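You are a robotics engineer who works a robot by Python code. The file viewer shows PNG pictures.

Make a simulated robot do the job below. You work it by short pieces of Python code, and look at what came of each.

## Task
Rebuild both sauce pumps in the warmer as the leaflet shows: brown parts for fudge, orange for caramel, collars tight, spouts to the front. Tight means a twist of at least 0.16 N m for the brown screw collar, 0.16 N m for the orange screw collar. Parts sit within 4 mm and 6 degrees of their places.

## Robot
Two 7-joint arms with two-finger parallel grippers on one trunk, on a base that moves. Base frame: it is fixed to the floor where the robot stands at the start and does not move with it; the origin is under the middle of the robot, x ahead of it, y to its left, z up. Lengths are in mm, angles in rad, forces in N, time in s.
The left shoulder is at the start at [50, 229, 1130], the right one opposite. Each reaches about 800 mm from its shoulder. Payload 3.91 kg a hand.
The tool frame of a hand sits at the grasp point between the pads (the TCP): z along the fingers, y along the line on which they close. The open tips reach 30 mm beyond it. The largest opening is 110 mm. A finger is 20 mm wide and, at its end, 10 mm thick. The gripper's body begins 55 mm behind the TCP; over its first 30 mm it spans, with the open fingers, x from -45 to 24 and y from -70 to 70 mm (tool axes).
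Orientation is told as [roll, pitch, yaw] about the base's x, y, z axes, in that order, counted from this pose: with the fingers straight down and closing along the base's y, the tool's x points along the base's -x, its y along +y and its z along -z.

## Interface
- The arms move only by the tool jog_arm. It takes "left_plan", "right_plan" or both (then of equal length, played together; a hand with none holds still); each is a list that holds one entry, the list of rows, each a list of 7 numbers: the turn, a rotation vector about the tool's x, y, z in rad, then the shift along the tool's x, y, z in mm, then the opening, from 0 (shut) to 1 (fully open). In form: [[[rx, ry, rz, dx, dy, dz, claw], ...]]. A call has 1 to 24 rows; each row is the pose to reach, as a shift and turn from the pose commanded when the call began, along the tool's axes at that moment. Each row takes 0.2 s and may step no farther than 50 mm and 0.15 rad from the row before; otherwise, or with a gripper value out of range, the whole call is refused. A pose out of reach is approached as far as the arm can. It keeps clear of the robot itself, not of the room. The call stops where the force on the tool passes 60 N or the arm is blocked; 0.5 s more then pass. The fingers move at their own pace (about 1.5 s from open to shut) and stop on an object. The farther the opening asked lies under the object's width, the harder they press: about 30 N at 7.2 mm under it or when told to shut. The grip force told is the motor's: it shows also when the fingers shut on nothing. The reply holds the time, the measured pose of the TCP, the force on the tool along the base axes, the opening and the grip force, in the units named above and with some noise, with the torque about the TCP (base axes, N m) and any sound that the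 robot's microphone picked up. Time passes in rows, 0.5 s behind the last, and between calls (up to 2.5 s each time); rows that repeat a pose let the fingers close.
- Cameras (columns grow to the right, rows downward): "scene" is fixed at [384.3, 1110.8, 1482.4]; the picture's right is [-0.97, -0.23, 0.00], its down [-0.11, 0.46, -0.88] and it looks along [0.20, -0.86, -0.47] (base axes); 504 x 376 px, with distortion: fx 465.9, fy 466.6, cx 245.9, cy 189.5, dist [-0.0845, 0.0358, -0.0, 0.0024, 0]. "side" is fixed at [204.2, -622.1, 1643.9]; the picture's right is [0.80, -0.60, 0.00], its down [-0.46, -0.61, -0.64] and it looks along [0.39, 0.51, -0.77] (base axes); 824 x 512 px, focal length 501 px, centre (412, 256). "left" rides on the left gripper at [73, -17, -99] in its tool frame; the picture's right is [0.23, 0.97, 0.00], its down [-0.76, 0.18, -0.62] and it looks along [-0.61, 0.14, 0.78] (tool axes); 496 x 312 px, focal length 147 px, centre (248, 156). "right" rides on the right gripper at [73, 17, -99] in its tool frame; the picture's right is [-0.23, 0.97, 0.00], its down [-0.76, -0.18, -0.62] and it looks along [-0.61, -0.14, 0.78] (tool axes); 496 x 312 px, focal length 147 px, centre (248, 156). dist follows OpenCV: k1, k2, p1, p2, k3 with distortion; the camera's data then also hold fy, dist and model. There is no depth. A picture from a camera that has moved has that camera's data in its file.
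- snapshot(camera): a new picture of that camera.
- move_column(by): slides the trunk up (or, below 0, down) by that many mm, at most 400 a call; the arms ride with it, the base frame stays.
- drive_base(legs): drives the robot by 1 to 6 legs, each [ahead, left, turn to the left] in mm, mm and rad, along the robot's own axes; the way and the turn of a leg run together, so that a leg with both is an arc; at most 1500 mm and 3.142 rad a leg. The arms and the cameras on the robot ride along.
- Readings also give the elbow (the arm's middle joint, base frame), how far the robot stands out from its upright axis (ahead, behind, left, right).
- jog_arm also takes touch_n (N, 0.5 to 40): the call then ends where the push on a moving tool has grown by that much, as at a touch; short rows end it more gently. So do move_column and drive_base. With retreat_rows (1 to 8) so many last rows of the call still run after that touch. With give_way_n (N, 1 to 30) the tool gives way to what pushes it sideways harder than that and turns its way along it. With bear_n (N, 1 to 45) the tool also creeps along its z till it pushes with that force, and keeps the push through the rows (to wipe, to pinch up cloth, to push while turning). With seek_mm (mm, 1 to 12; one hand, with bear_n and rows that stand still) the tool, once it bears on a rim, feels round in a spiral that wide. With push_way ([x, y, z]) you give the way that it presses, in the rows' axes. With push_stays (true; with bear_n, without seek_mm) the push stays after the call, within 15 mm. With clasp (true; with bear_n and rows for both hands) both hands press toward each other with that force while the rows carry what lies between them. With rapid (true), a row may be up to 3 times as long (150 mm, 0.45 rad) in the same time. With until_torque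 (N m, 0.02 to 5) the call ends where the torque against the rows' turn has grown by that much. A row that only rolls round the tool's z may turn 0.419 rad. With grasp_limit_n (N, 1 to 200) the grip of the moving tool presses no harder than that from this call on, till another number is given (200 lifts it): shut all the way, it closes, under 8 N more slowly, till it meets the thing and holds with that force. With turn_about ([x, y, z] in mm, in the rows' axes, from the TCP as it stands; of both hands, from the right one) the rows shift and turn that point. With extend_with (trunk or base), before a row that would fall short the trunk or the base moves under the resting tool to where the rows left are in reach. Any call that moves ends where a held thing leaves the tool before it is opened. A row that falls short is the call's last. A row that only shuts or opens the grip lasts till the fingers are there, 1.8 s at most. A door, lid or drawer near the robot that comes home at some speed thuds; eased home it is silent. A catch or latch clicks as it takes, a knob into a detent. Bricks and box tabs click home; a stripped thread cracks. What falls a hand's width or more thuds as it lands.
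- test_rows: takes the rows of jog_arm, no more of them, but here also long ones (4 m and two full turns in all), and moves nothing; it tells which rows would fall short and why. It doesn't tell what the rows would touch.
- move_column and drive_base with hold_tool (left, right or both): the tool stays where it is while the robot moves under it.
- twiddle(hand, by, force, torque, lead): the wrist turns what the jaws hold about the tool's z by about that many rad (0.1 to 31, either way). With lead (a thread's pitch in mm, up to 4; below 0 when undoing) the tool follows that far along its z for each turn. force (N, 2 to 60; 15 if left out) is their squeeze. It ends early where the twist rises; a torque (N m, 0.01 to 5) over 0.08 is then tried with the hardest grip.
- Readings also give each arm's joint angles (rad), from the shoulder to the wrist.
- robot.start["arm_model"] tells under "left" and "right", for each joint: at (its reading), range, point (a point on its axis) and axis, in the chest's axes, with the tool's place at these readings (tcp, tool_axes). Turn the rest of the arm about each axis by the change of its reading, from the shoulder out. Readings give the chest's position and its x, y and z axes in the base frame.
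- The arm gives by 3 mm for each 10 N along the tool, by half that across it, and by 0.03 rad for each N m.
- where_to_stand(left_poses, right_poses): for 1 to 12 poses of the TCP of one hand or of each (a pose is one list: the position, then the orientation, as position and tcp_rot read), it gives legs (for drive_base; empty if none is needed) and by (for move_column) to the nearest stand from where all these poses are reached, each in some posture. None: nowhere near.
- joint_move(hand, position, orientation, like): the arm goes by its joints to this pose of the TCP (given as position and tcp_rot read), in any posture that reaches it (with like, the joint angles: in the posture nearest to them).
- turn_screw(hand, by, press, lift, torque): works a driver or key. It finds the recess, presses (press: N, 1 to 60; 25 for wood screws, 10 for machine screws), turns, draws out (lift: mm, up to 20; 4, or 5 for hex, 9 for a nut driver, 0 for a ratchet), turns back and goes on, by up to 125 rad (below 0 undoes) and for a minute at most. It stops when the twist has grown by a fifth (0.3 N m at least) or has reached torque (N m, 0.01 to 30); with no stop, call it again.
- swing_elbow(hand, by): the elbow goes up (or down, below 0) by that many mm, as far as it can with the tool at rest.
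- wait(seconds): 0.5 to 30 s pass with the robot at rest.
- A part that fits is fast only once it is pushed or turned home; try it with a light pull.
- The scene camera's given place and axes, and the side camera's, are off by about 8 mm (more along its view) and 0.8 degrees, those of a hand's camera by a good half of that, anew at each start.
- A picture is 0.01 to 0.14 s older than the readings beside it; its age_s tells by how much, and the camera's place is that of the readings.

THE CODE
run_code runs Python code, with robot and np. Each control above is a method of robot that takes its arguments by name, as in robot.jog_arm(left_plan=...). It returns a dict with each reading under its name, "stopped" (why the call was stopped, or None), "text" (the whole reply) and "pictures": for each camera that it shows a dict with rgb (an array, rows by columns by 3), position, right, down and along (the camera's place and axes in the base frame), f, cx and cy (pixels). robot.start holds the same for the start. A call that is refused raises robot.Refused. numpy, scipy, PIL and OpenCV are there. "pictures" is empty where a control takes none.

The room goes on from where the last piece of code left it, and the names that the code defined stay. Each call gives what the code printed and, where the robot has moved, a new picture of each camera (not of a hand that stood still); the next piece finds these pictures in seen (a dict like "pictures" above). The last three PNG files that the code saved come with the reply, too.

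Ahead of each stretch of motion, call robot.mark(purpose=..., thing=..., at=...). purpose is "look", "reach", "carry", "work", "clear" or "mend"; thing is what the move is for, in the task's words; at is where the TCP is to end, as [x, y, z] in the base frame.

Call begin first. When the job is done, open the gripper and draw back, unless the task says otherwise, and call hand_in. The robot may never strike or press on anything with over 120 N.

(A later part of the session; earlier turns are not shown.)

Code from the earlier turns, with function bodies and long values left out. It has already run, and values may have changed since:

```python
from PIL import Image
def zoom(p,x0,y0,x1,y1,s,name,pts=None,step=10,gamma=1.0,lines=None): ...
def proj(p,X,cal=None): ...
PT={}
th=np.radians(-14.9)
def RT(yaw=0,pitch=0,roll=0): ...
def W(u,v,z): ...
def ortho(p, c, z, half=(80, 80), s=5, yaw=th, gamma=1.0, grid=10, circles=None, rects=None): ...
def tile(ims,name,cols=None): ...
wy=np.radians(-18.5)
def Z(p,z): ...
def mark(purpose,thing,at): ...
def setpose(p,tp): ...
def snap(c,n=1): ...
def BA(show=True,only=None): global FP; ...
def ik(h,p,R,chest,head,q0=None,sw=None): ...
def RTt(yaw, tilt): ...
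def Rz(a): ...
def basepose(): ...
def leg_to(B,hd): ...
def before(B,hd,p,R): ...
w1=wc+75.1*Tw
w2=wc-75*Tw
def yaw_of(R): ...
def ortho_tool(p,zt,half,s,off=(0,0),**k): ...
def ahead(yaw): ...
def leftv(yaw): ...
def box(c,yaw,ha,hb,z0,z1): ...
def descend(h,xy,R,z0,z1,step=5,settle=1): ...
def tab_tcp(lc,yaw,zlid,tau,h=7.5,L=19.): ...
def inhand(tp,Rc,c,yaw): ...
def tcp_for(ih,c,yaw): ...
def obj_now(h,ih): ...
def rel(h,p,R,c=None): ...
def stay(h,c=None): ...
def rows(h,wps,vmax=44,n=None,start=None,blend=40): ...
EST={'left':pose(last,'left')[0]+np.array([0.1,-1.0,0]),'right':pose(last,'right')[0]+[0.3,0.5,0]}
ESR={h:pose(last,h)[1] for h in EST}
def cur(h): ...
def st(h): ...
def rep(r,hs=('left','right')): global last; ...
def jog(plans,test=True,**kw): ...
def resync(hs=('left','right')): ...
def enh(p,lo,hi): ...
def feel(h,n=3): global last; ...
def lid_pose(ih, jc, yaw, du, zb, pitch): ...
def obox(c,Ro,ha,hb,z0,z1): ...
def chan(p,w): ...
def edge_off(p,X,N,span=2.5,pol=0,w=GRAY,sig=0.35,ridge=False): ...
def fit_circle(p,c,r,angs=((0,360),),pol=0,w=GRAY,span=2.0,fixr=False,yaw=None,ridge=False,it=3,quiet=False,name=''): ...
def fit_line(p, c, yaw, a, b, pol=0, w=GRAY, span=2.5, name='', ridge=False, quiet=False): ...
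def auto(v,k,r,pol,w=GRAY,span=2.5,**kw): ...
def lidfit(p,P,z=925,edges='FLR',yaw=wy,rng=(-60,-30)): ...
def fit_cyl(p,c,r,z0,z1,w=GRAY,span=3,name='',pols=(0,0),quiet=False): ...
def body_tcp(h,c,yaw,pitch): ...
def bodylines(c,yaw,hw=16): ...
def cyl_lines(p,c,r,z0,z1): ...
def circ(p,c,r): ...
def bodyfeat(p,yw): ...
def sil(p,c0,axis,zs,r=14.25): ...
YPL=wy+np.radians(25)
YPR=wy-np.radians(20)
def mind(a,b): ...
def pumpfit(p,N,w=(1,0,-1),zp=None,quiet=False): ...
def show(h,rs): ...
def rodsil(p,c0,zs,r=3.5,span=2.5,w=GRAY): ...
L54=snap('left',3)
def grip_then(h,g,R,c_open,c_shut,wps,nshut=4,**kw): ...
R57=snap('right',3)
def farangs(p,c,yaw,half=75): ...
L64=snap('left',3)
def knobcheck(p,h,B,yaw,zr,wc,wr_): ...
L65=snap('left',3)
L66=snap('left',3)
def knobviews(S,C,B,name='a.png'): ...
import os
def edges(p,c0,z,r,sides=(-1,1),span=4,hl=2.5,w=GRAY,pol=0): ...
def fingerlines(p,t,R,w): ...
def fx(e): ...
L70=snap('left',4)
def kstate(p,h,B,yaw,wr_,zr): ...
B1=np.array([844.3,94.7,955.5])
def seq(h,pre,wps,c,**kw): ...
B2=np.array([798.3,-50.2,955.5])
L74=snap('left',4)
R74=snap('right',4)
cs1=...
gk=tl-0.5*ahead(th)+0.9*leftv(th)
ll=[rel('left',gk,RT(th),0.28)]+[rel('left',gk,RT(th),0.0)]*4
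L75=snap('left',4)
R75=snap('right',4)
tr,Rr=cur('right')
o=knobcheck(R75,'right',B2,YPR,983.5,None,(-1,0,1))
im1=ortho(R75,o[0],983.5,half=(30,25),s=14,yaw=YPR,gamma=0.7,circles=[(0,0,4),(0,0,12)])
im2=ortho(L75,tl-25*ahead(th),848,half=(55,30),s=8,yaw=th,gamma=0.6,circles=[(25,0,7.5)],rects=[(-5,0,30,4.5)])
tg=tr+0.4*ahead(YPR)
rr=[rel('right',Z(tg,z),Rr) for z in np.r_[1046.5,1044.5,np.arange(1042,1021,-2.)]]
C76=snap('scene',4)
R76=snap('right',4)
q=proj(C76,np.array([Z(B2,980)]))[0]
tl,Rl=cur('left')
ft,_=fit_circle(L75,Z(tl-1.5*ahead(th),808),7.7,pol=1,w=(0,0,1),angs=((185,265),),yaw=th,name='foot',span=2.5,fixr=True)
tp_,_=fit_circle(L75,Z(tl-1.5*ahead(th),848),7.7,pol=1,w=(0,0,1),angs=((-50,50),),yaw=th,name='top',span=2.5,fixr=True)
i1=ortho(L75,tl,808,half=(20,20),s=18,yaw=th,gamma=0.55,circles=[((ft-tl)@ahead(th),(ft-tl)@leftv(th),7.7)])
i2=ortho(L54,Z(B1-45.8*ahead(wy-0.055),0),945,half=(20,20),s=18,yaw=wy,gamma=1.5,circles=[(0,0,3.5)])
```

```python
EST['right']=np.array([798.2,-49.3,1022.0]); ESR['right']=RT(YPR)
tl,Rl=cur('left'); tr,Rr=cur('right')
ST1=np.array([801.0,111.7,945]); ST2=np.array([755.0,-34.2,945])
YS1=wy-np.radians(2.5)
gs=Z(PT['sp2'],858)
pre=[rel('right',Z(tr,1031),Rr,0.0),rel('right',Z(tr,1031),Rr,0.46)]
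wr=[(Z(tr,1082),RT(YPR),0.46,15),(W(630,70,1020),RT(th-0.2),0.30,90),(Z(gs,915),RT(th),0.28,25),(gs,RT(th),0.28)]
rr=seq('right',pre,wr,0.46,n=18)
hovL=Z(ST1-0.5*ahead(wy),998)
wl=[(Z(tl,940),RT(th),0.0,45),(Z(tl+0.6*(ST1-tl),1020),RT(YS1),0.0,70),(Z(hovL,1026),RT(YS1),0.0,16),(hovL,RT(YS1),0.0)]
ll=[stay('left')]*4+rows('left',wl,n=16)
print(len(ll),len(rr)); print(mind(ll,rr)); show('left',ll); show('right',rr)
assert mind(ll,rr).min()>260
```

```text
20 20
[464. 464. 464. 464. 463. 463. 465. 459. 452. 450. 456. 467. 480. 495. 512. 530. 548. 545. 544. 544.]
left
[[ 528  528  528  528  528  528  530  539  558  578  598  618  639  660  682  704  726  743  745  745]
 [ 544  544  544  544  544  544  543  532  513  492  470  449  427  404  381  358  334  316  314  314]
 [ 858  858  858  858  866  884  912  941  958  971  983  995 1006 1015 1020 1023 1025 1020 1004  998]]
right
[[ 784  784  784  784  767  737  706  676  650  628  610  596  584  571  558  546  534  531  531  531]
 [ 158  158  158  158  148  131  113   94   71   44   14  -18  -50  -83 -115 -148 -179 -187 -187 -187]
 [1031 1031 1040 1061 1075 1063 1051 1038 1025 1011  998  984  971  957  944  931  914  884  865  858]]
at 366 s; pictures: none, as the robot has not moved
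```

```python
mark('carry','brown spout to the fudge pump (right hand lets go and reaches for the orange spout)',hovL)
r=jog({'left':ll+[ll[-1]],'right':rr+[rr[-1]]})
L77=snap('left',4); R77=snap('right',4); S77=snap('side',3); C77=snap('scene',3)
tl,Rl=cur('left'); tr,Rr=cur('right')
cs2,rs2=fit_circle(R77,Z(tr,848),7.5,pol=0,w=(1,0,-1),angs=((-95,95),),yaw=th,name='tube2 top',span=3.5)
im1=ortho(L77,ST1,945,half=(45,35),s=10,yaw=wy,gamma=0.9,circles=[(0,0,4),(0,0,7.7)])
im2=ortho(R77,tr-25*ahead(th),848,half=(55,30),s=8,yaw=th,gamma=0.7,circles=[(25,0,7.5)],rects=[(-5,0,30,4.5)])
q=proj(S77,np.array([Z(ST1,965)]))[0]
i3=zoom(S77,int(q[0]-30),int(q[1]-35),int(q[0]+28),int(q[1]+30),12,'t.png',gamma=0.7)
tile([im1,im2,i3],'a.png'); Image.open('a.png').resize((1990,853)).save('a.png'); os.remove('t.png')
```

```text
t 370.9 stopped: None
left read [800.4 111.9 998.3] rpy [0.0, 0.1, -21.1] F [0.8, 0.1, 0.2] Fm None M [0.01, -0.01, -0.01] w 14.6 g 30.2 
   q [1.511, 0.363, -1.401, 1.25, -1.669, 1.693, -2.381] elbow [654.6, 374.4, 1153.2]
right read [ 463.8 -315.6  857.3] rpy [-0.2, -0.4, -14.8] F [0.8, 0.7, 0.0] Fm None M [0.01, 0.04, -0.01] w 30.8 g 0.0 
   q [1.169, 1.499, -1.578, 2.059, -1.803, 1.225, -2.531] elbow [192.5, -388.1, 1149.8]
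left joints allow a turn about the tool's z of: [0.524, -5.411] | right joints allow a turn about the tool's z of: [5.411, -0.349] | robot x, y, heading: [241.6, 146.0, -0.253] | chest position: [239.4, 149.1, 1167.6] | stops so far: 1
   est left [800.5 111.9 998. ] read-cmd [-0.1  0.   0.3] [ 0.7  1.9 -1.5]
   est right [ 465.  -316.6  857.9] read-cmd [-1.4  1.2 -0.7] [-5.7 -5.7  1. ]
tube2 top centre [467.28, -317.6, 848.0] shift(u,v) [2.46, -0.35] r 7.5 mad 0.09 n 48 / 48
at 371 s; pictures: scene, right, left, side, a.png
```

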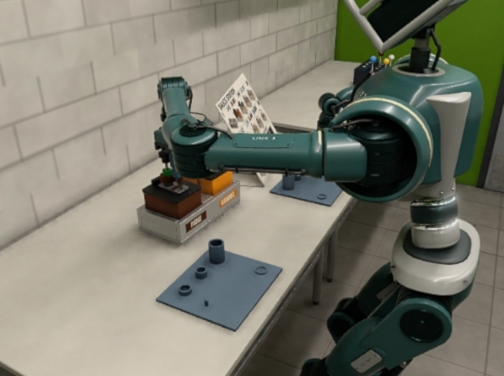

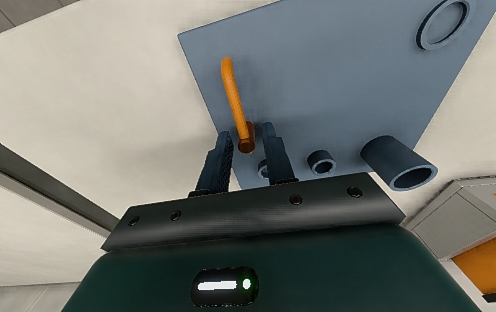

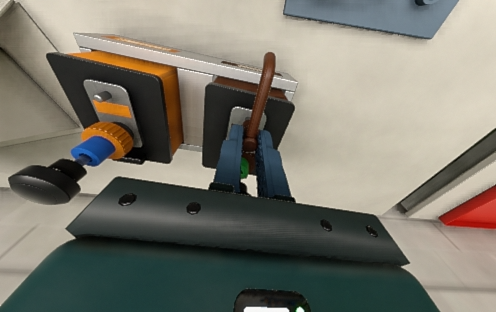

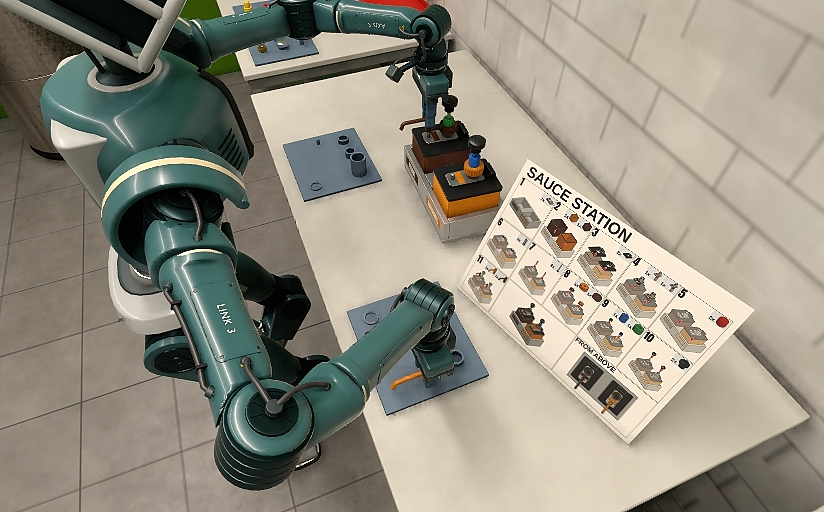

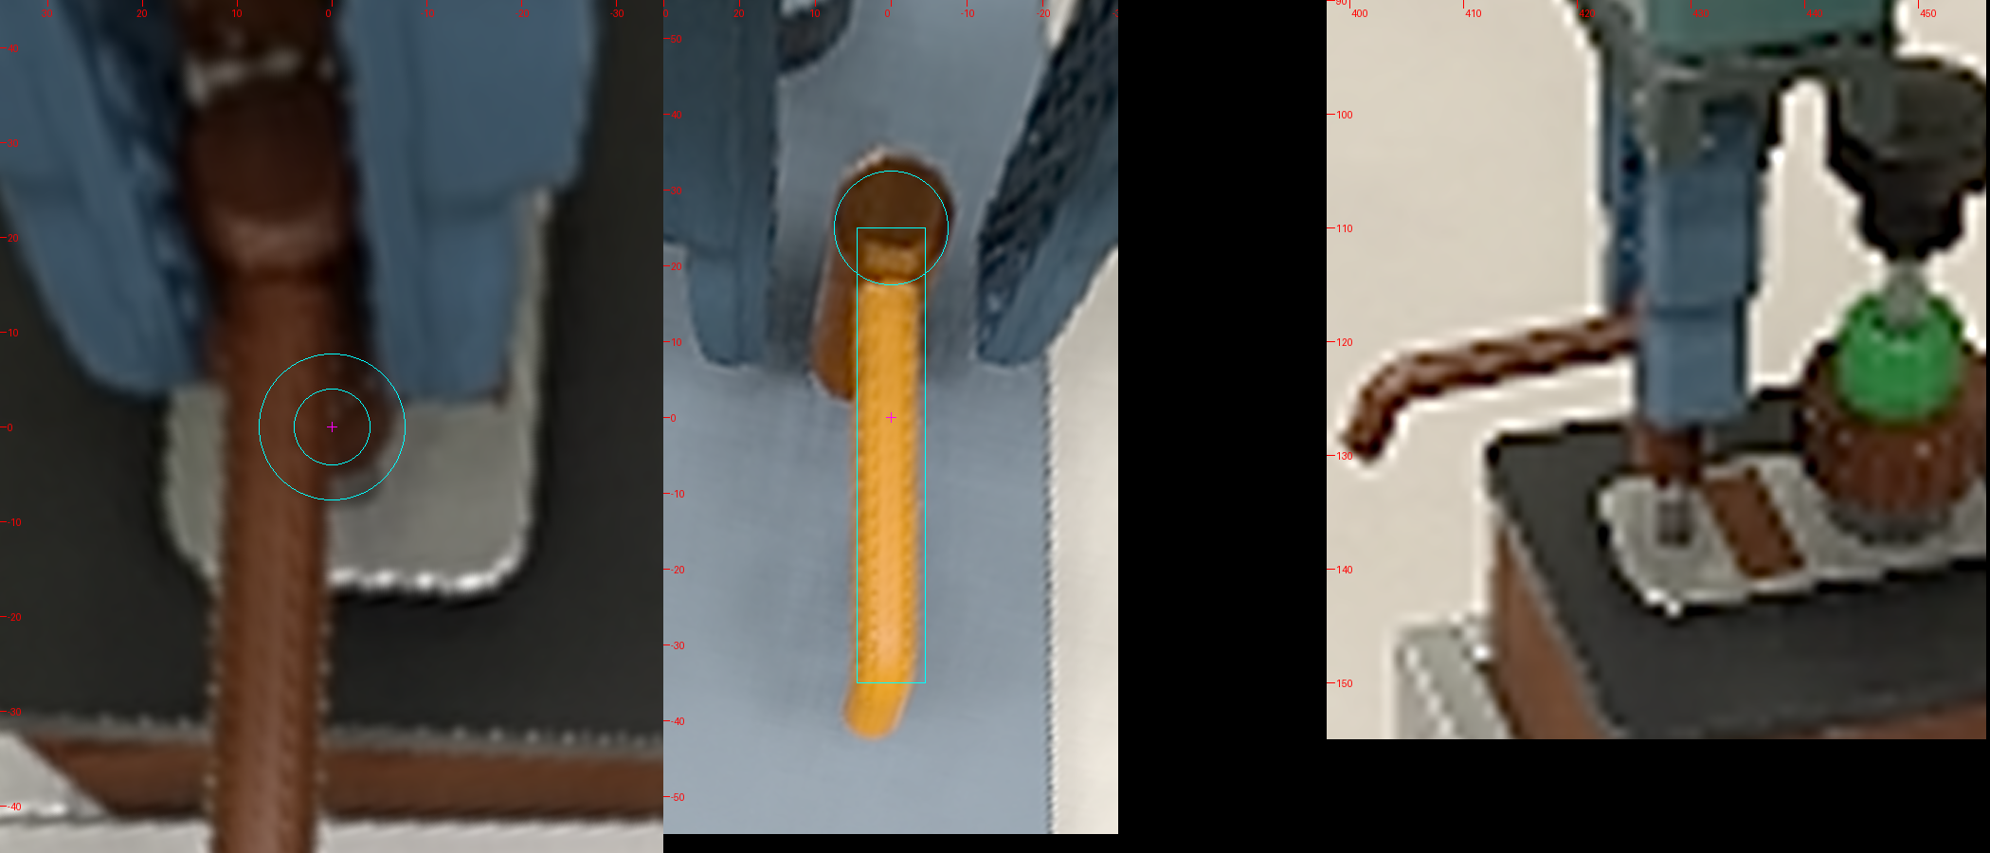

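```python
def studfit(p,ST,yw,side,quiet=False):
    P=Z(ST,933.1)
    f=fit_line(p,P,yw,(-11.6,-13*side*-1 if False else (-14 if side<0 else 3)),(-11.6,(-3 if side<0 else 14)),pol=0,name='front',span=3,quiet=quiet)
    l=fit_line(p,P,yw,(-5,20.8),(6,20.8),pol=-1,name='left',span=3,quiet=quiet)
    r_=fit_line(p,P,yw,(-5,-20.8),(6,-20.8),pol=1,name='right',span=3,quiet=quiet)
    return ST+(f[0]+11.6)*ahead(yw)+((l[1]+r_[1])/2)*leftv(yw), l[1]-r_[1]
YP1=wy-np.radians(3.3)
# reference: same measure in the earlier picture where the stud itself is seen
for p in (L64,L66):
    s_,_=fit_circle(p,ST1,3.0,pol=-1,yaw=wy,span=2.5,quiet=True); e_,w_=studfit(p,s_,YP1,-1,True); print('ref offset',np.round([(s_-e_)@ahead(YP1),(s_-e_)@leftv(YP1)],2),round(w_,2))
e_,w_=studfit(L77,ST1,YP1,-1); print('stud',e_,w_)
ft,_=fit_circle(L77,Z(tl,tl[2]-48),7.7,pol=1,angs=((185,265),),yaw=YS1,name='foot',span=2.5,fixr=True)
sf,_=fit_circle(L77,Z(e_,933.1),4,pol=1,angs=((180,250),),yaw=YS1,name='stud foot',span=2,fixr=True)
print('foot-stud',(ft-e_)@ahead(YS1),(ft-e_)@leftv(YS1))
print('side: tube',fx(edges(S77,ST1,956,7.7,pol=1,hl=2,w=(0,1,0))),'stud',fx(edges(S77,ST1,937,4,pol=1,hl=1.5,span=3)))
ortho(L77,ST1,945,half=(22,26),s=20,yaw=wy,gamma=0.7,circles=[(0,0,4),(0,0,7.7)]).save('a.png')
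```

```text
ref offset [ 0.1 -0.2] 41.93
ref offset [0.2 0.1] 42.05
front mid [-12.21, -8.5] turn deg 0.36 mad 0.12
left mid [0.5, 19.96] turn deg 1.75 mad 0.12
right mid [0.5, -21.69] turn deg 0.22 mad 0.1
stud [800.1 111.1 945. ] 41.64624754934199
foot centre [800.98, 112.11, 950.04] shift(u,v) [0.35, 0.4] r 7.7 mad 0.1 n 20 / 20
stud foot centre [801.27, 110.56, 933.1] shift(u,v) [1.28, -0.11] r 4 mad 0.08 n 18 / 18
foot-stud 0.4546727462133751 1.2300959817755763
side: tube [-6.18, 5.17] stud [-5.2, 2.4]
at 371 s; pictures: a.png
```

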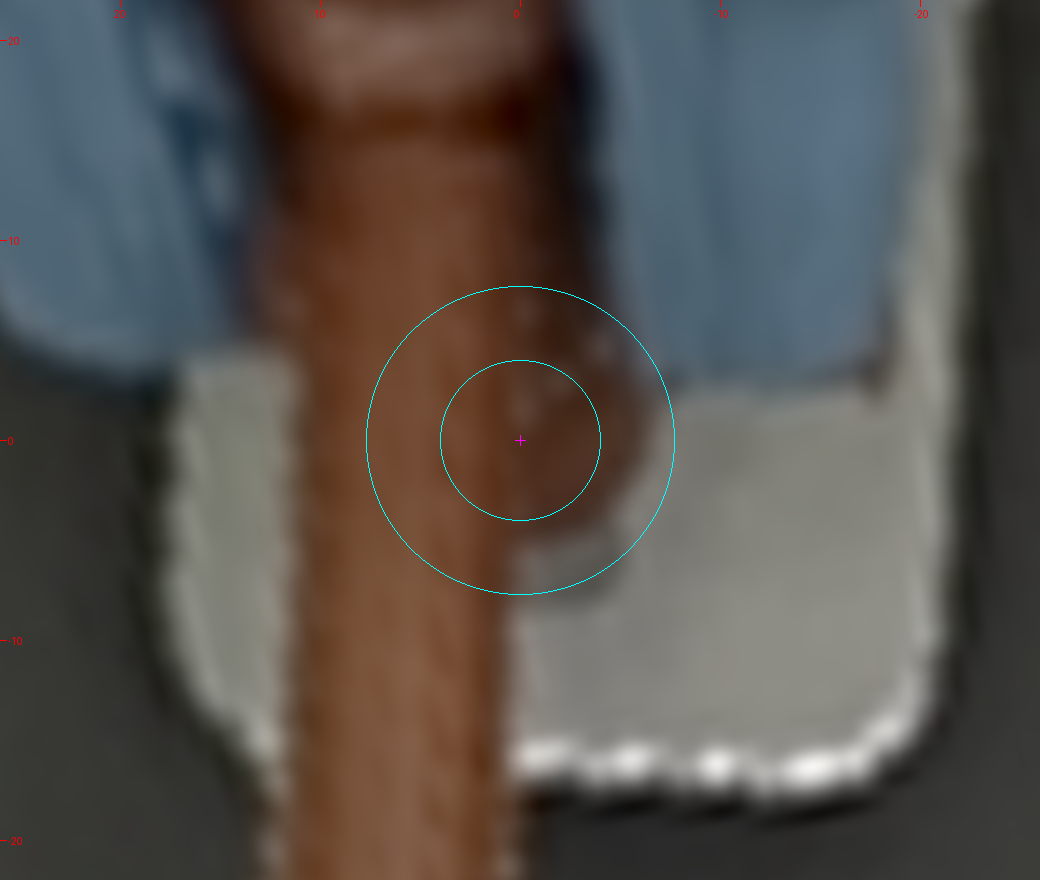

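```python
tg=Z(tl,0)-0.2*ahead(YS1)-0.6*leftv(YS1)
gk=tr+2.8*ahead(th)-0.1*leftv(th)
mark('carry','brown spout over the fudge stud (right hand grips the orange spout)',Z(tg,995))
ll=[rel('left',Z(tg,z),Rl) for z in (997,996,995,995,995)]
rr=[rel('right',gk,RT(th),0.28)]+[rel('right',gk,RT(th),0.0)]*4
r=jog({'left':ll,'right':rr})
L78=snap('left',4); R78=snap('right',4); S78=snap('side',3)
tl,Rl=cur('left'); tr,Rr=cur('right')
e_,w_=studfit(L78,ST1,YP1,-1); print('stud',e_,w_)
print('tcp-stud',(tl-e_)@ahead(YS1),(tl-e_)@leftv(YS1))
print('side: tube',fx(edges(S78,ST1,953,7.7,pol=1,hl=2,w=(0,1,0))),'stud',fx(edges(S78,ST1,937,4,pol=1,hl=1.5,span=3)))
ft,_=fit_circle(R78,Z(tr,810.2),7.7,pol=0,w=(1,0,-1),angs=((95,175),),yaw=th,name='foot2',span=2.5,fixr=True)
tp_,_=fit_circle(R78,Z(tr,848),7.7,pol=0,w=(1,0,-1),angs=((-50,50),),yaw=th,name='top2',span=2.5,fixr=True)
im1=ortho(L78,ST1,945,half=(22,26),s=18,yaw=wy,gamma=0.7,circles=[(0,0,4),(0,0,7.7)])
im2=ortho(R78,tr-25*ahead(th),848,half=(55,30),s=8,yaw=th,gamma=0.7,circles=[(25,0,7.5)],rects=[(-5,0,30,4.5)])
tile([im1,im2],'a.png')
```

```text
t 372.4 stopped: None
left read [800.5 111.9 995.8] rpy [0.0, 0.1, -21.1] F [0.1, 0.3, 0.1] Fm [-0.27, 0.11, -0.12] M [0.02, 0.05, -0.02] w 14.6 g 29.9 
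   q [1.506, 0.363, -1.403, 1.251, -1.67, 1.689, -2.379] elbow [655.9, 372.9, 1151.6]
right read [ 467.  -317.3  856.8] rpy [-0.2, -0.2, -15.1] F [-0.6, -2.4, 0.2] Fm [-0.75, -2.52, 0.38] M [-0.11, 0.03, 0.02] w 14.6 g 29.9 
   q [1.171, 1.487, -1.574, 2.047, -1.798, 1.232, -2.534] elbow [195.9, -390.2, 1150.1]
left joints allow a turn about the tool's z of: [0.524, -5.411] | right joints allow a turn about the tool's z of: [5.411, -0.349] | robot x, y, heading: [241.6, 146.0, -0.253] | chest position: [239.4, 148.9, 1167.6] | stops so far: 1
   est left [800.1 111.4 995. ] read-cmd [0.4 0.5 0.8] [ 0.6  1.6 -1.3]
   est right [ 467.7 -317.4  857.9] read-cmd [-0.7  0.1 -1.1] [-4.9 -2.8 -3. ]
front mid [-11.9, -8.5] turn deg 0.28 mad 0.19
left mid [0.5, 20.11] turn deg 0.91 mad 0.12
right mid [0.5, -21.56] turn deg -1.38 mad 0.13
stud [800.5 111.1 945. ] 41.668582201628155
tcp-stud -0.4068030111808112 0.09483727739052308
side: tube [-7.83, 5.9] stud [-5.22, 2.3]
foot2 centre [466.56, -317.52, 810.2] shift(u,v) [-1.05, -0.36] r 7.7 mad 0.01 n 20 / 20
top2 centre [466.64, -316.48, 848.0] shift(u,v) [-1.24, 0.67] r 7.7 mad 0.11 n 25 / 25
at 372 s; pictures: scene, right, side, a.png
```

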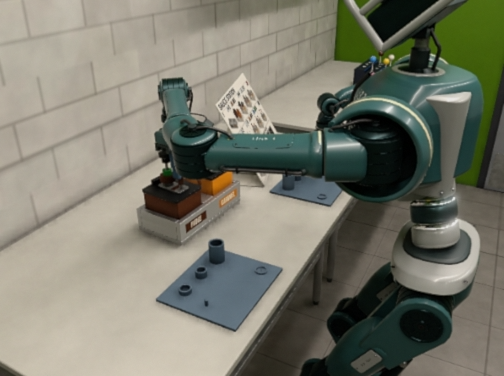

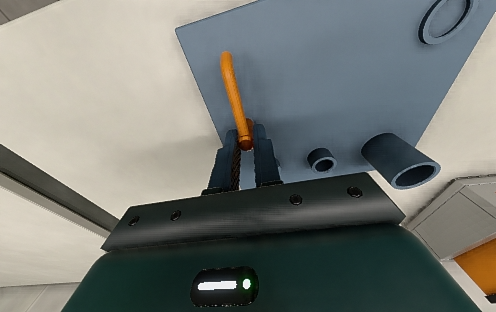

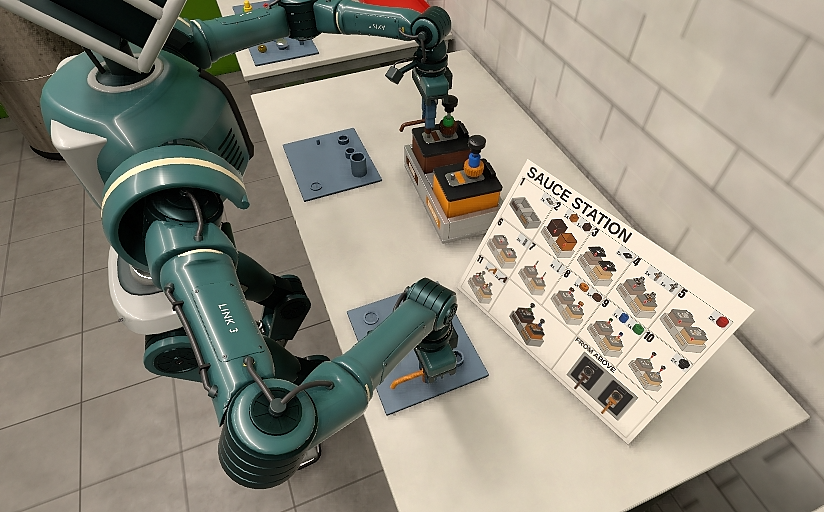

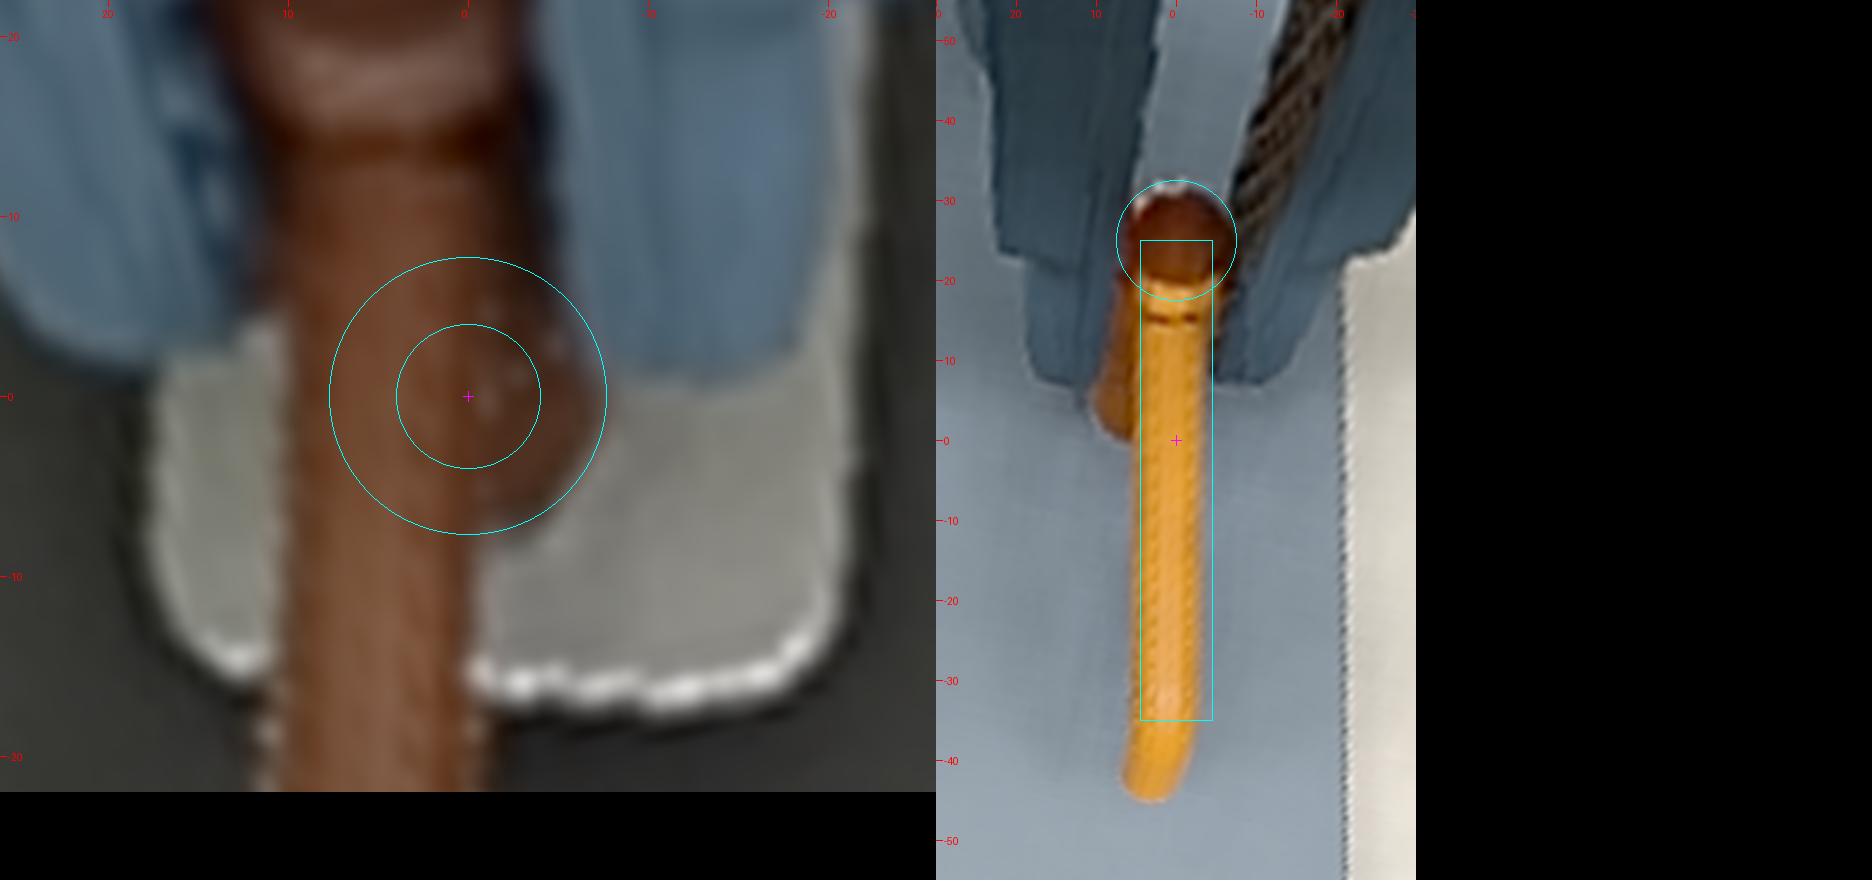

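```python
tg=tl+0.2*ahead(YS1)
mark('work','brown spout: press it onto the fudge stud',Z(tg,981))
ll=[rel('left',Z(tg,z),Rl) for z in np.arange(993,970,-2.)]
r=jog({'left':ll},touch_n=22)
S79=snap('side',4); L79=snap('left',4)
q=proj(S79,np.array([Z(ST1,965)]))[0]
i1=zoom(S79,int(q[0]-35),int(q[1]-35),int(q[0]+35),int(q[1]+30),13,'t.png',gamma=0.7)
i2=ortho(L79,ST1,933.1,half=(22,26),s=18,yaw=wy,gamma=0.7,circles=[(0,0,4),(0,0,7.7)])
tile([i1,i2],'a.png'); os.remove('t.png')
```

```text
t 375.0 stopped: None
left read [801.7 111.6 981.6] rpy [0.0, 0.2, -21.1] F [0.8, 1.9, 16.5] Fm None M [0.17, 0.23, -0.02] w 14.6 g 29.6 
   q [1.484, 0.358, -1.415, 1.239, -1.686, 1.663, -2.386] elbow [652.4, 370.3, 1146.4]
left joints allow a turn about the tool's z of: [0.524, -5.411] | robot x, y, heading: [241.6, 146.0, -0.253] | chest position: [238.7, 149.6, 1168.6] | heard: snap | stops so far: 1
   est left [801.7 111.6 981.6] read-cmd [ 1.4  0.3 10.6] [ 1.3  3.5 -1.3]
at 375 s; pictures: scene, left, side, a.png
```

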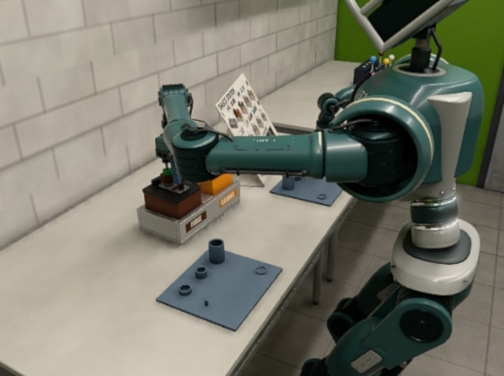

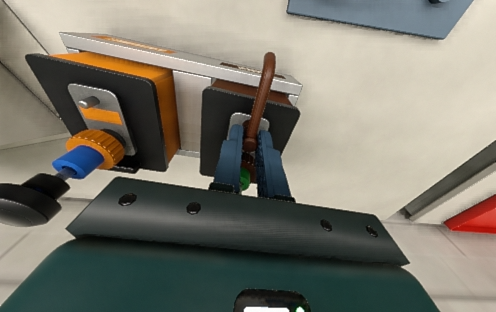

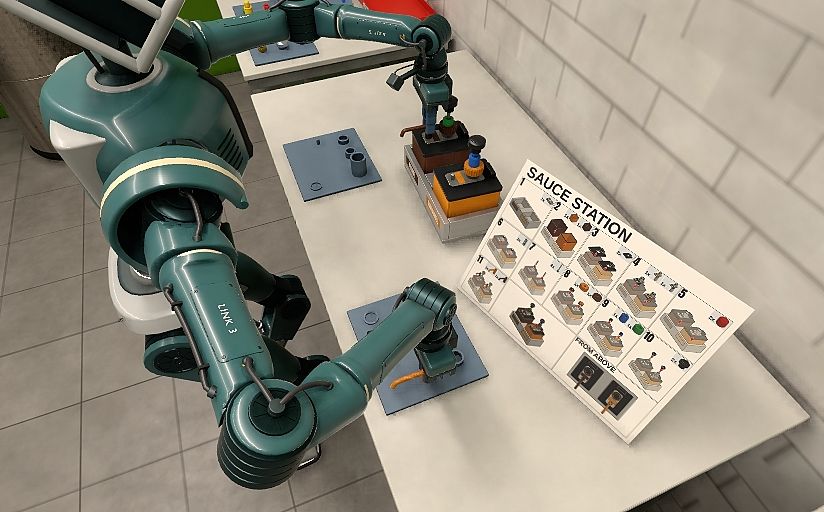

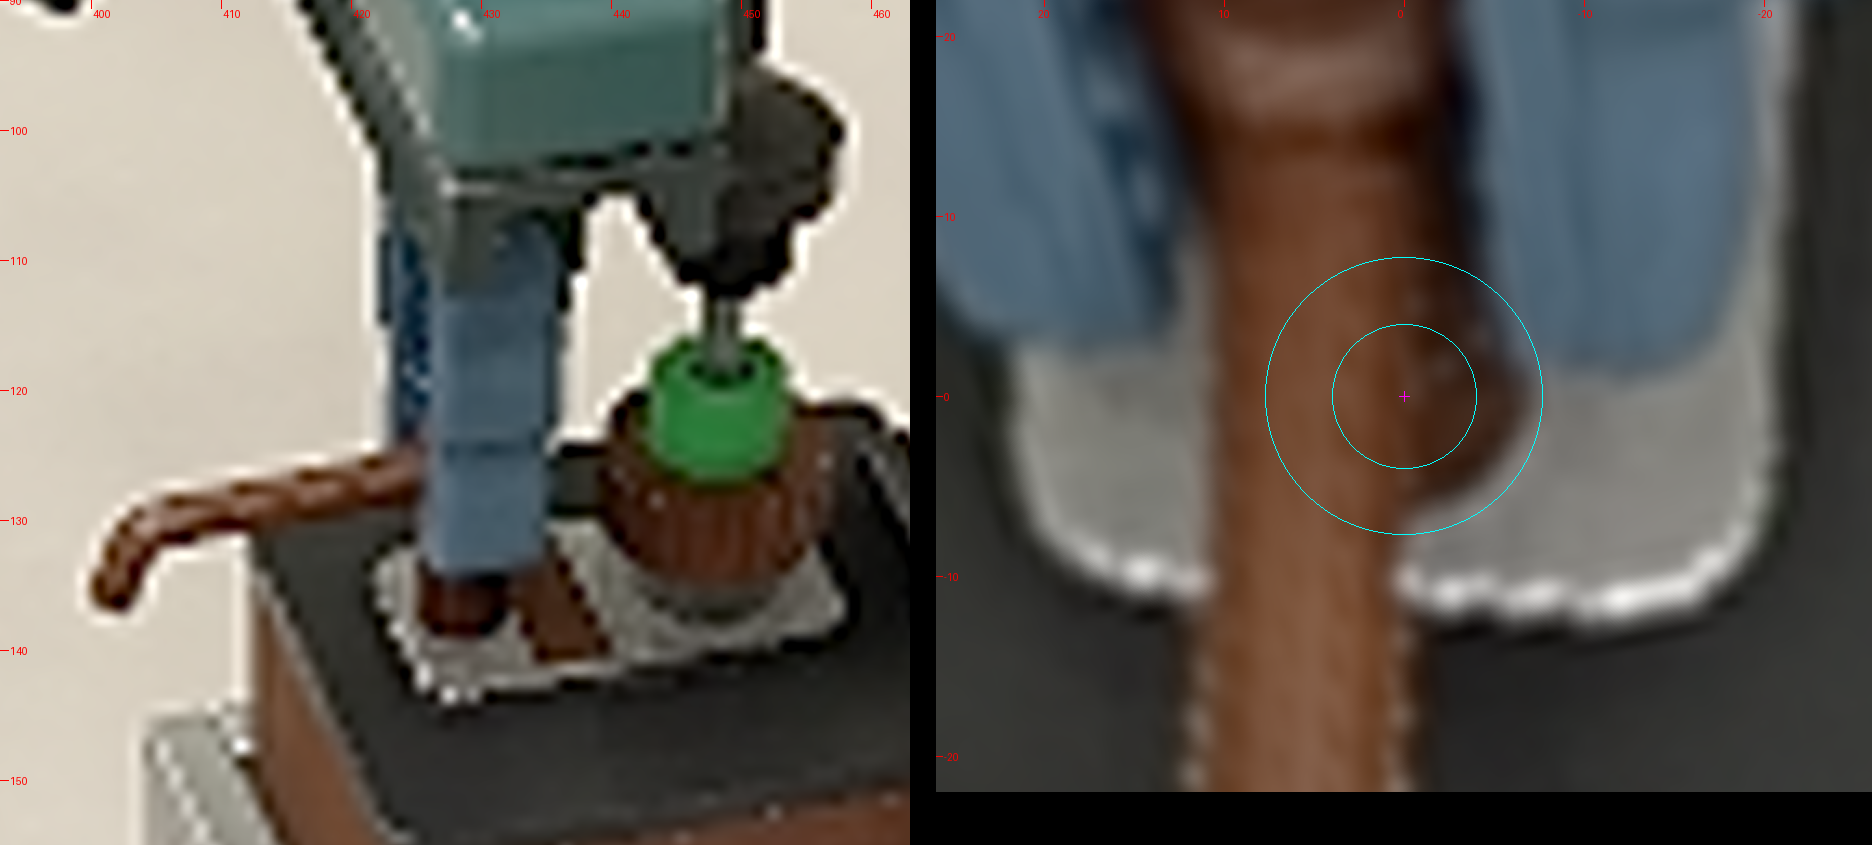

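```python
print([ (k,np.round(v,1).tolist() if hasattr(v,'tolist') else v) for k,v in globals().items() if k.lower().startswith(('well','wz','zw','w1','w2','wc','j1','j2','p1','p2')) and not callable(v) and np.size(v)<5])
M=(B1+B2)/2
tile([ortho(L77,M,868,half=(110,160),s=3,yaw=wy,gamma=0.7,grid=20),ortho(R57,M,868,half=(110,160),s=3,yaw=wy,gamma=0.7,grid=20),ortho(L70,M,868,half=(110,160),s=3,yaw=wy,gamma=0.7,grid=20),ortho(R74,M,868,half=(110,160),s=3,yaw=wy,gamma=0.7,grid=20)],'a.png',cols=2)
```

```text
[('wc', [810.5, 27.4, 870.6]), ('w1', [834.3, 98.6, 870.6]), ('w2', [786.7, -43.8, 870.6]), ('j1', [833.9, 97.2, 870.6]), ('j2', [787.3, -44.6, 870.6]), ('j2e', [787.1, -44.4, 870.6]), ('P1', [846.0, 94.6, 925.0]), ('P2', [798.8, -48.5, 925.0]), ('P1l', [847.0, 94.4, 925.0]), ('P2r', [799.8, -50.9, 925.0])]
at 375 s; pictures: a.png
```

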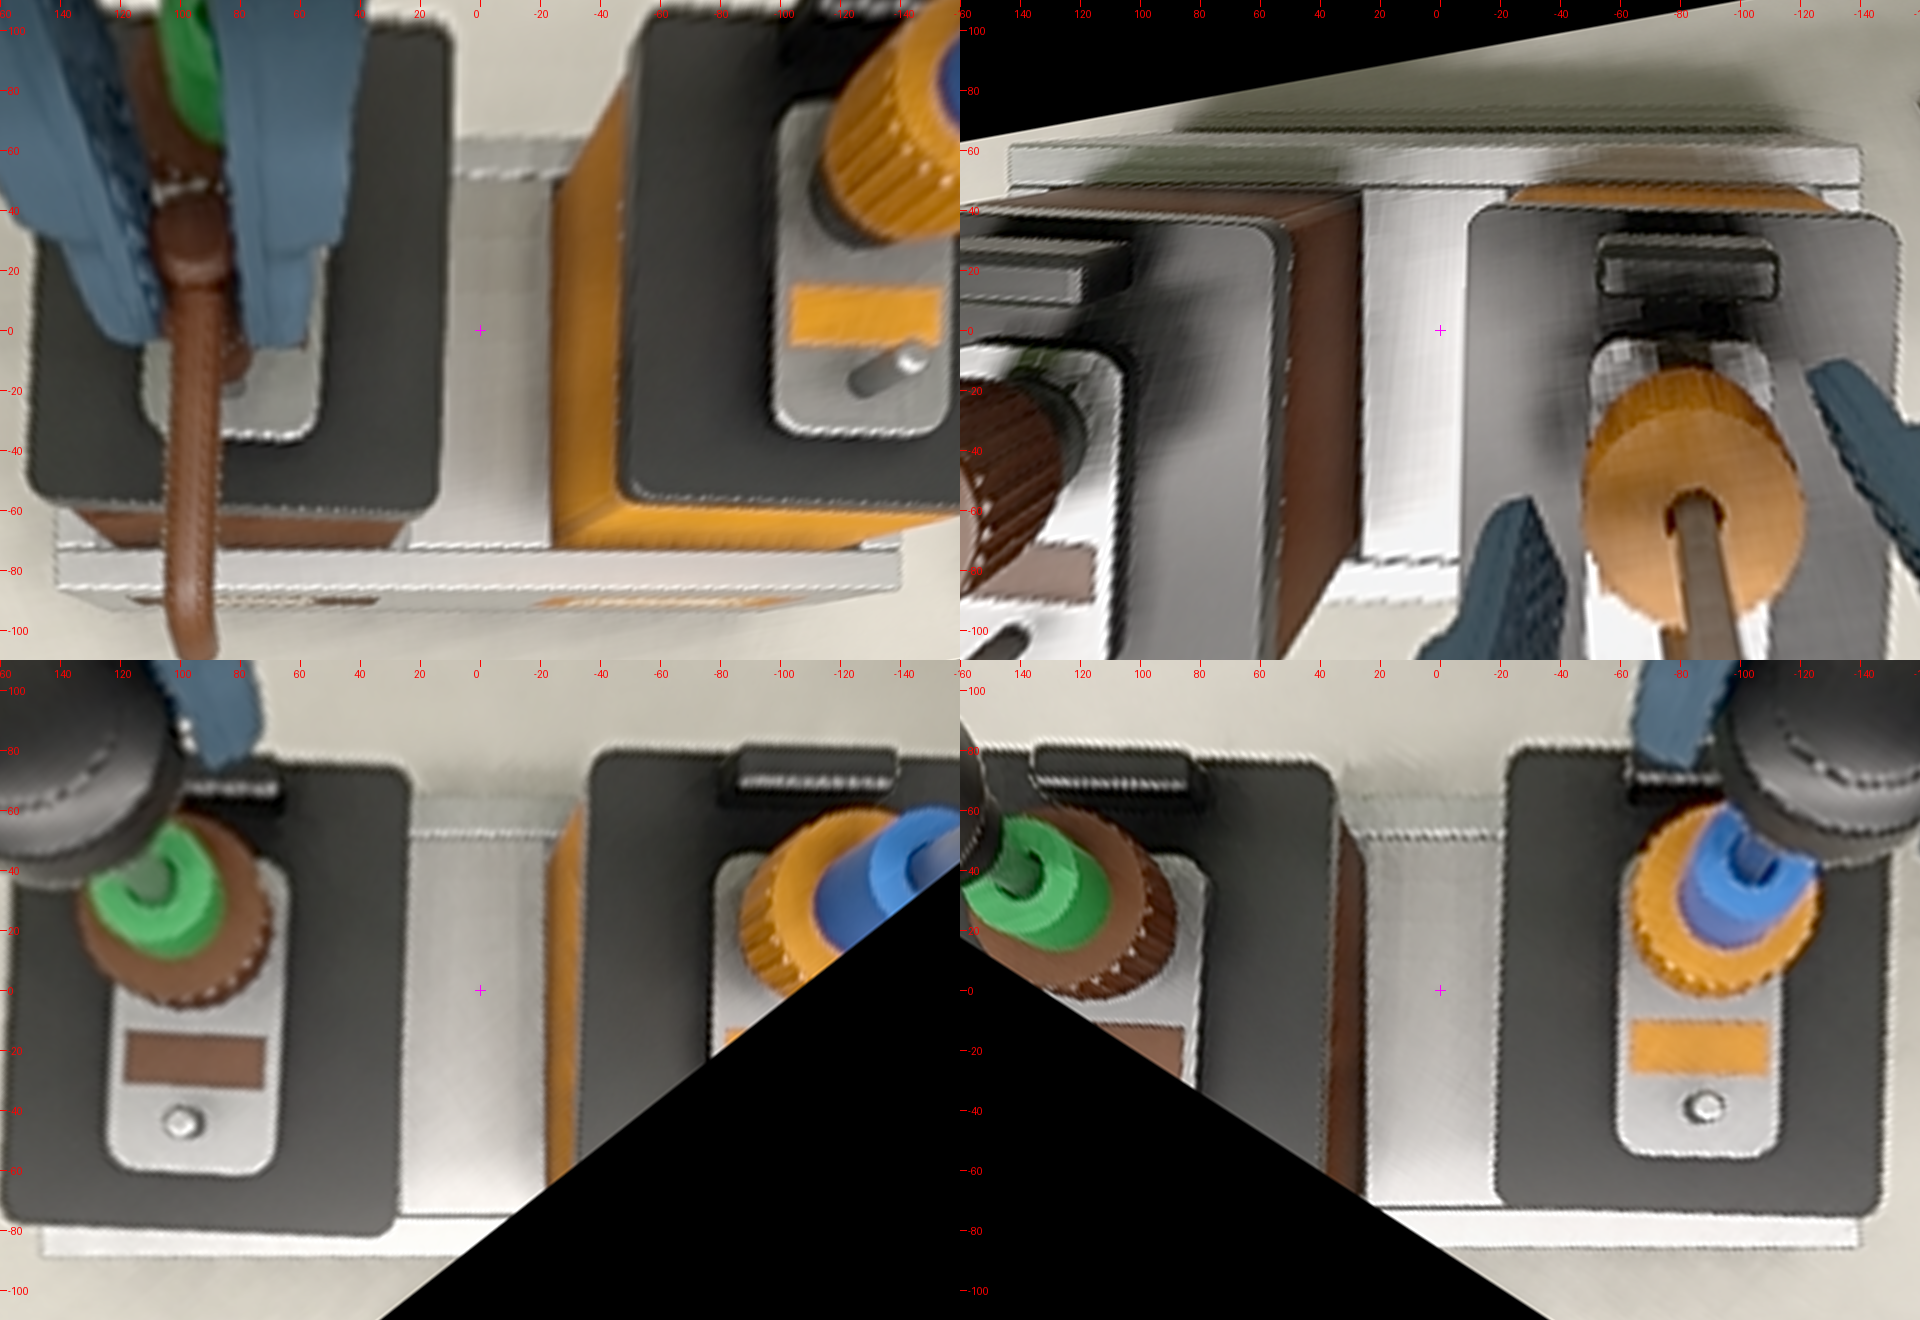

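```python
Mw=np.array([810.5,27.4,870.6])
def wfit(p,segs):
    return {k:fit_line(p,Mw,wy,a,b,pol=pl,span=sp,name=k) for k,(a,b,pl,sp) in segs.items()}
print('L77'); o77=wfit(L77,{'front inner':((-61,-20),(-61,20),0,2.5),'front outer':((-73.5,-130),(-73.5,70),0,2.5),'left outer':((-72,140),(-52,140),0,3),'right outer':((-72,-138),(-62,-138),0,3.5),'back inner':((62,-22),(62,5),0,4),'div right':((-55,-24),(55,-24),0,3)})
for nm,p in (('L77',L77),('L79',L79)):
    print(nm)
    fit_line(p,Z(w1,925),wy-0.047,(-61,-42),(-61,2),pol=0,span=3.5,name='lid1 front'); fit_line(p,Z(w1,925),wy-0.047,(-50,-52),(45,-52),pol=-1,span=3.5,name='lid1 right'); fit_line(p,Z(w1,925),wy-0.047,(-50,52),(-10,52),pol=1,span=3.5,name='lid1 left')
    fit_line(p,Z(w2,925),wy-0.02,(-61,-42),(-61,42),pol=0,span=3.5,name='lid2 front'); fit_line(p,Z(w2,925),wy-0.02,(-50,-52),(45,-52),pol=-1,span=3.5,name='lid2 right')
print('R74'); wfit(R74,{'front outer':((-73.5,-130),(-73.5,-10),0,2.5),'right outer':((-72,-138),(-64,-138),0,3.5),'div left':((-55,25),(55,25),0,3),'back inner':((62,-18),(62,20),0,4)})
fit_line(R74,Z(w2,925),wy-0.02,(-61,-42),(-61,42),pol=0,span=3.5,name='lid2 front'); fit_line(R74,Z(w2,925),wy-0.02,(-50,-52),(20,-52),pol=-1,span=3.5,name='lid2 right'); fit_line(R74,Z(w2,925),wy-0.02,(-50,52),(45,52),pol=1,span=3.5,name='lid2 left')
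```

```text
L77
front inner mid [-61.17, -0.0] turn deg 0.12 mad 0.2
front outer mid [-75.0, -30.0] turn deg -0.03 mad 0.07
left outer mid [-62.0, 138.9] turn deg -7.23 mad 0.28
right outer mid [-67.0, -139.76] turn deg 0.52 mad 0.23
back inner mid [61.15, -8.5] turn deg 2.54 mad 0.53
div right mid [-0.0, -23.59] turn deg -0.18 mad 0.18
L77
lid1 front mid [-61.7, -20.0] turn deg 0.71 mad 0.2
lid1 right mid [-2.5, -52.5] turn deg 0.6 mad 0.15
lid1 left mid [-30.0, 50.47] turn deg 0.54 mad 0.1
lid2 front mid [-63.65, 0.0] turn deg -0.58 mad 0.16
lid2 right mid [-2.5, -51.6] turn deg -0.54 mad 0.1
L79
lid1 front mid [-60.95, -20.0] turn deg 1.14 mad 0.19
lid1 right mid [-2.5, -51.38] turn deg 0.67 mad 0.16
lid1 left mid [-30.0, 52.4] turn deg 0.29 mad 0.09
lid2 front mid [-63.03, 0.0] turn deg -0.63 mad 0.14
lid2 right mid [-2.5, -51.71] turn deg -0.56 mad 0.19
R74
front outer mid [-73.37, -70.0] turn deg 0.0 mad 0.07
right outer mid [-68.0, -139.42] turn deg 6.07 mad 0.07
div left mid [-0.0, 22.36] turn deg 0.08 mad 0.11
back inner mid [62.3, 1.0] turn deg 0.32 mad 0.11
lid2 front mid [-60.18, -0.0] turn deg -0.41 mad 0.08
lid2 right mid [-15.0, -52.21] turn deg -0.47 mad 0.08
lid2 left mid [-2.5, 51.11] turn deg -0.64 mad 0.09
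at 375 s; pictures: none, as the robot has not moved
```

```python
EST['left']=np.array([800.3,111.35,971.0]); ESR['left']=RT(YS1)
tl,Rl=cur('left')
YS1b=YS1+np.radians(2.0); tg=Z(tl,980.5)-1.3*leftv(wy)+0.3*ahead(wy)
mark('work','brown spout: square it to the front',tg)
ll=[rel('left',Z(tl,977),Rl),rel('left',Z(tl,980.5),Rl),rel('left',tg,RT(YS1b)),rel('left',tg,RT(YS1b))]
r=jog({'left':ll})
L80=snap('left',4); tl,Rl=cur('left')
def chk1(p):
    a=fit_line(p,Mw,wy,(-73.5,-130),(-73.5,70),pol=0,span=3,name='warmer front'); fit_line(p,Mw,wy,(-55,-24),(55,-24),pol=0,span=3,name='div right'); fit_line(p,Mw,wy,(-72,-138),(-62,-138),pol=0,span=3.5,name='right outer')
    fit_line(p,Z(w1,925),wy,(-61,-42),(-61,2),pol=0,span=3.5,name='lid1 front'); fit_line(p,Z(w1,925),wy,(-50,-52),(45,-52),pol=-1,span=3.5,name='lid1 right'); fit_line(p,Z(w1,925),wy,(-50,52),(-10,52),pol=1,span=3.5,name='lid1 left')
    e_,w_=studfit(p,Z(w1-32.8*ahead(wy),945),wy,-1); print('stud rel nominal',np.round([(e_-w1)@ahead(wy)+32.8,(e_-w1)@leftv(wy)],2))
chk1(L79); print(); chk1(L80)
tile([ortho(p,Z(w1,0)-30*ahead(wy),925,half=(80,65),s=5,yaw=wy,gamma=0.7,rects=[(30,0,61,52)]) for p in (L79,L80)],'a.png')
```

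```text
t 375.9 stopped: None
left read [800.6 109.8 981.2] rpy [0.0, 0.5, -19.1] F [-0.7, -0.3, 1.2] Fm None M [0.03, 0.12, -0.03] w 14.6 g 29.7 
   q [1.485, 0.354, -1.415, 1.234, -1.681, 1.669, -2.351] elbow [655.3, 370.9, 1146.8]
left joints allow a turn about the tool's z of: [0.524, -5.411] | robot x, y, heading: [241.6, 146.0, -0.253] | chest position: [239.4, 150.3, 1168.9] | stops so far: 1
   est left [800.2 110.  980.5] read-cmd [ 0.4 -0.2  0.7] [ 2.6  7.6 -2.4]
warmer front mid [-74.26, -30.0] turn deg -0.08 mad 0.13
div right mid [-0.0, -22.93] turn deg -0.39 mad 0.16
right outer mid [-67.0, -139.63] turn deg -2.21 mad 0.21
lid1 front mid [-61.87, -20.0] turn deg -1.82 mad 0.17
lid1 right mid [-2.5, -51.29] turn deg -1.99 mad 0.16
lid1 left mid [-30.0, 53.89] turn deg -2.36 mad 0.1
front mid [-13.57, -8.5] turn deg -9.07 mad 0.63
left mid [0.5, 23.17] turn deg -4.17 mad 0.3
right mid [0.5, -18.75] turn deg -2.04 mad 0.09
stud rel nominal [-2.   2.2]

warmer front mid [-74.84, -30.0] turn deg 0.07 mad 0.16
div right mid [-0.0, -23.54] turn deg -0.46 mad 0.12
right outer mid [-67.0, -139.26] turn deg 1.31 mad 0.17
lid1 front mid [-63.16, -20.0] turn deg -1.44 mad 0.19
lid1 right mid [-2.5, -52.04] turn deg -2.04 mad 0.13
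lid1 left mid [-30.0, 52.36] turn deg -1.53 mad 0.07
front mid [-14.18, -8.5] turn deg -0.34 mad 0.18
left mid [0.5, 20.03] turn deg -14.23 mad 0.73
right mid [0.5, -20.6] turn deg -0.38 mad 0.09
stud rel nominal [-2.6 -0.3]
at 376 s; pictures: scene, side, a.png
```

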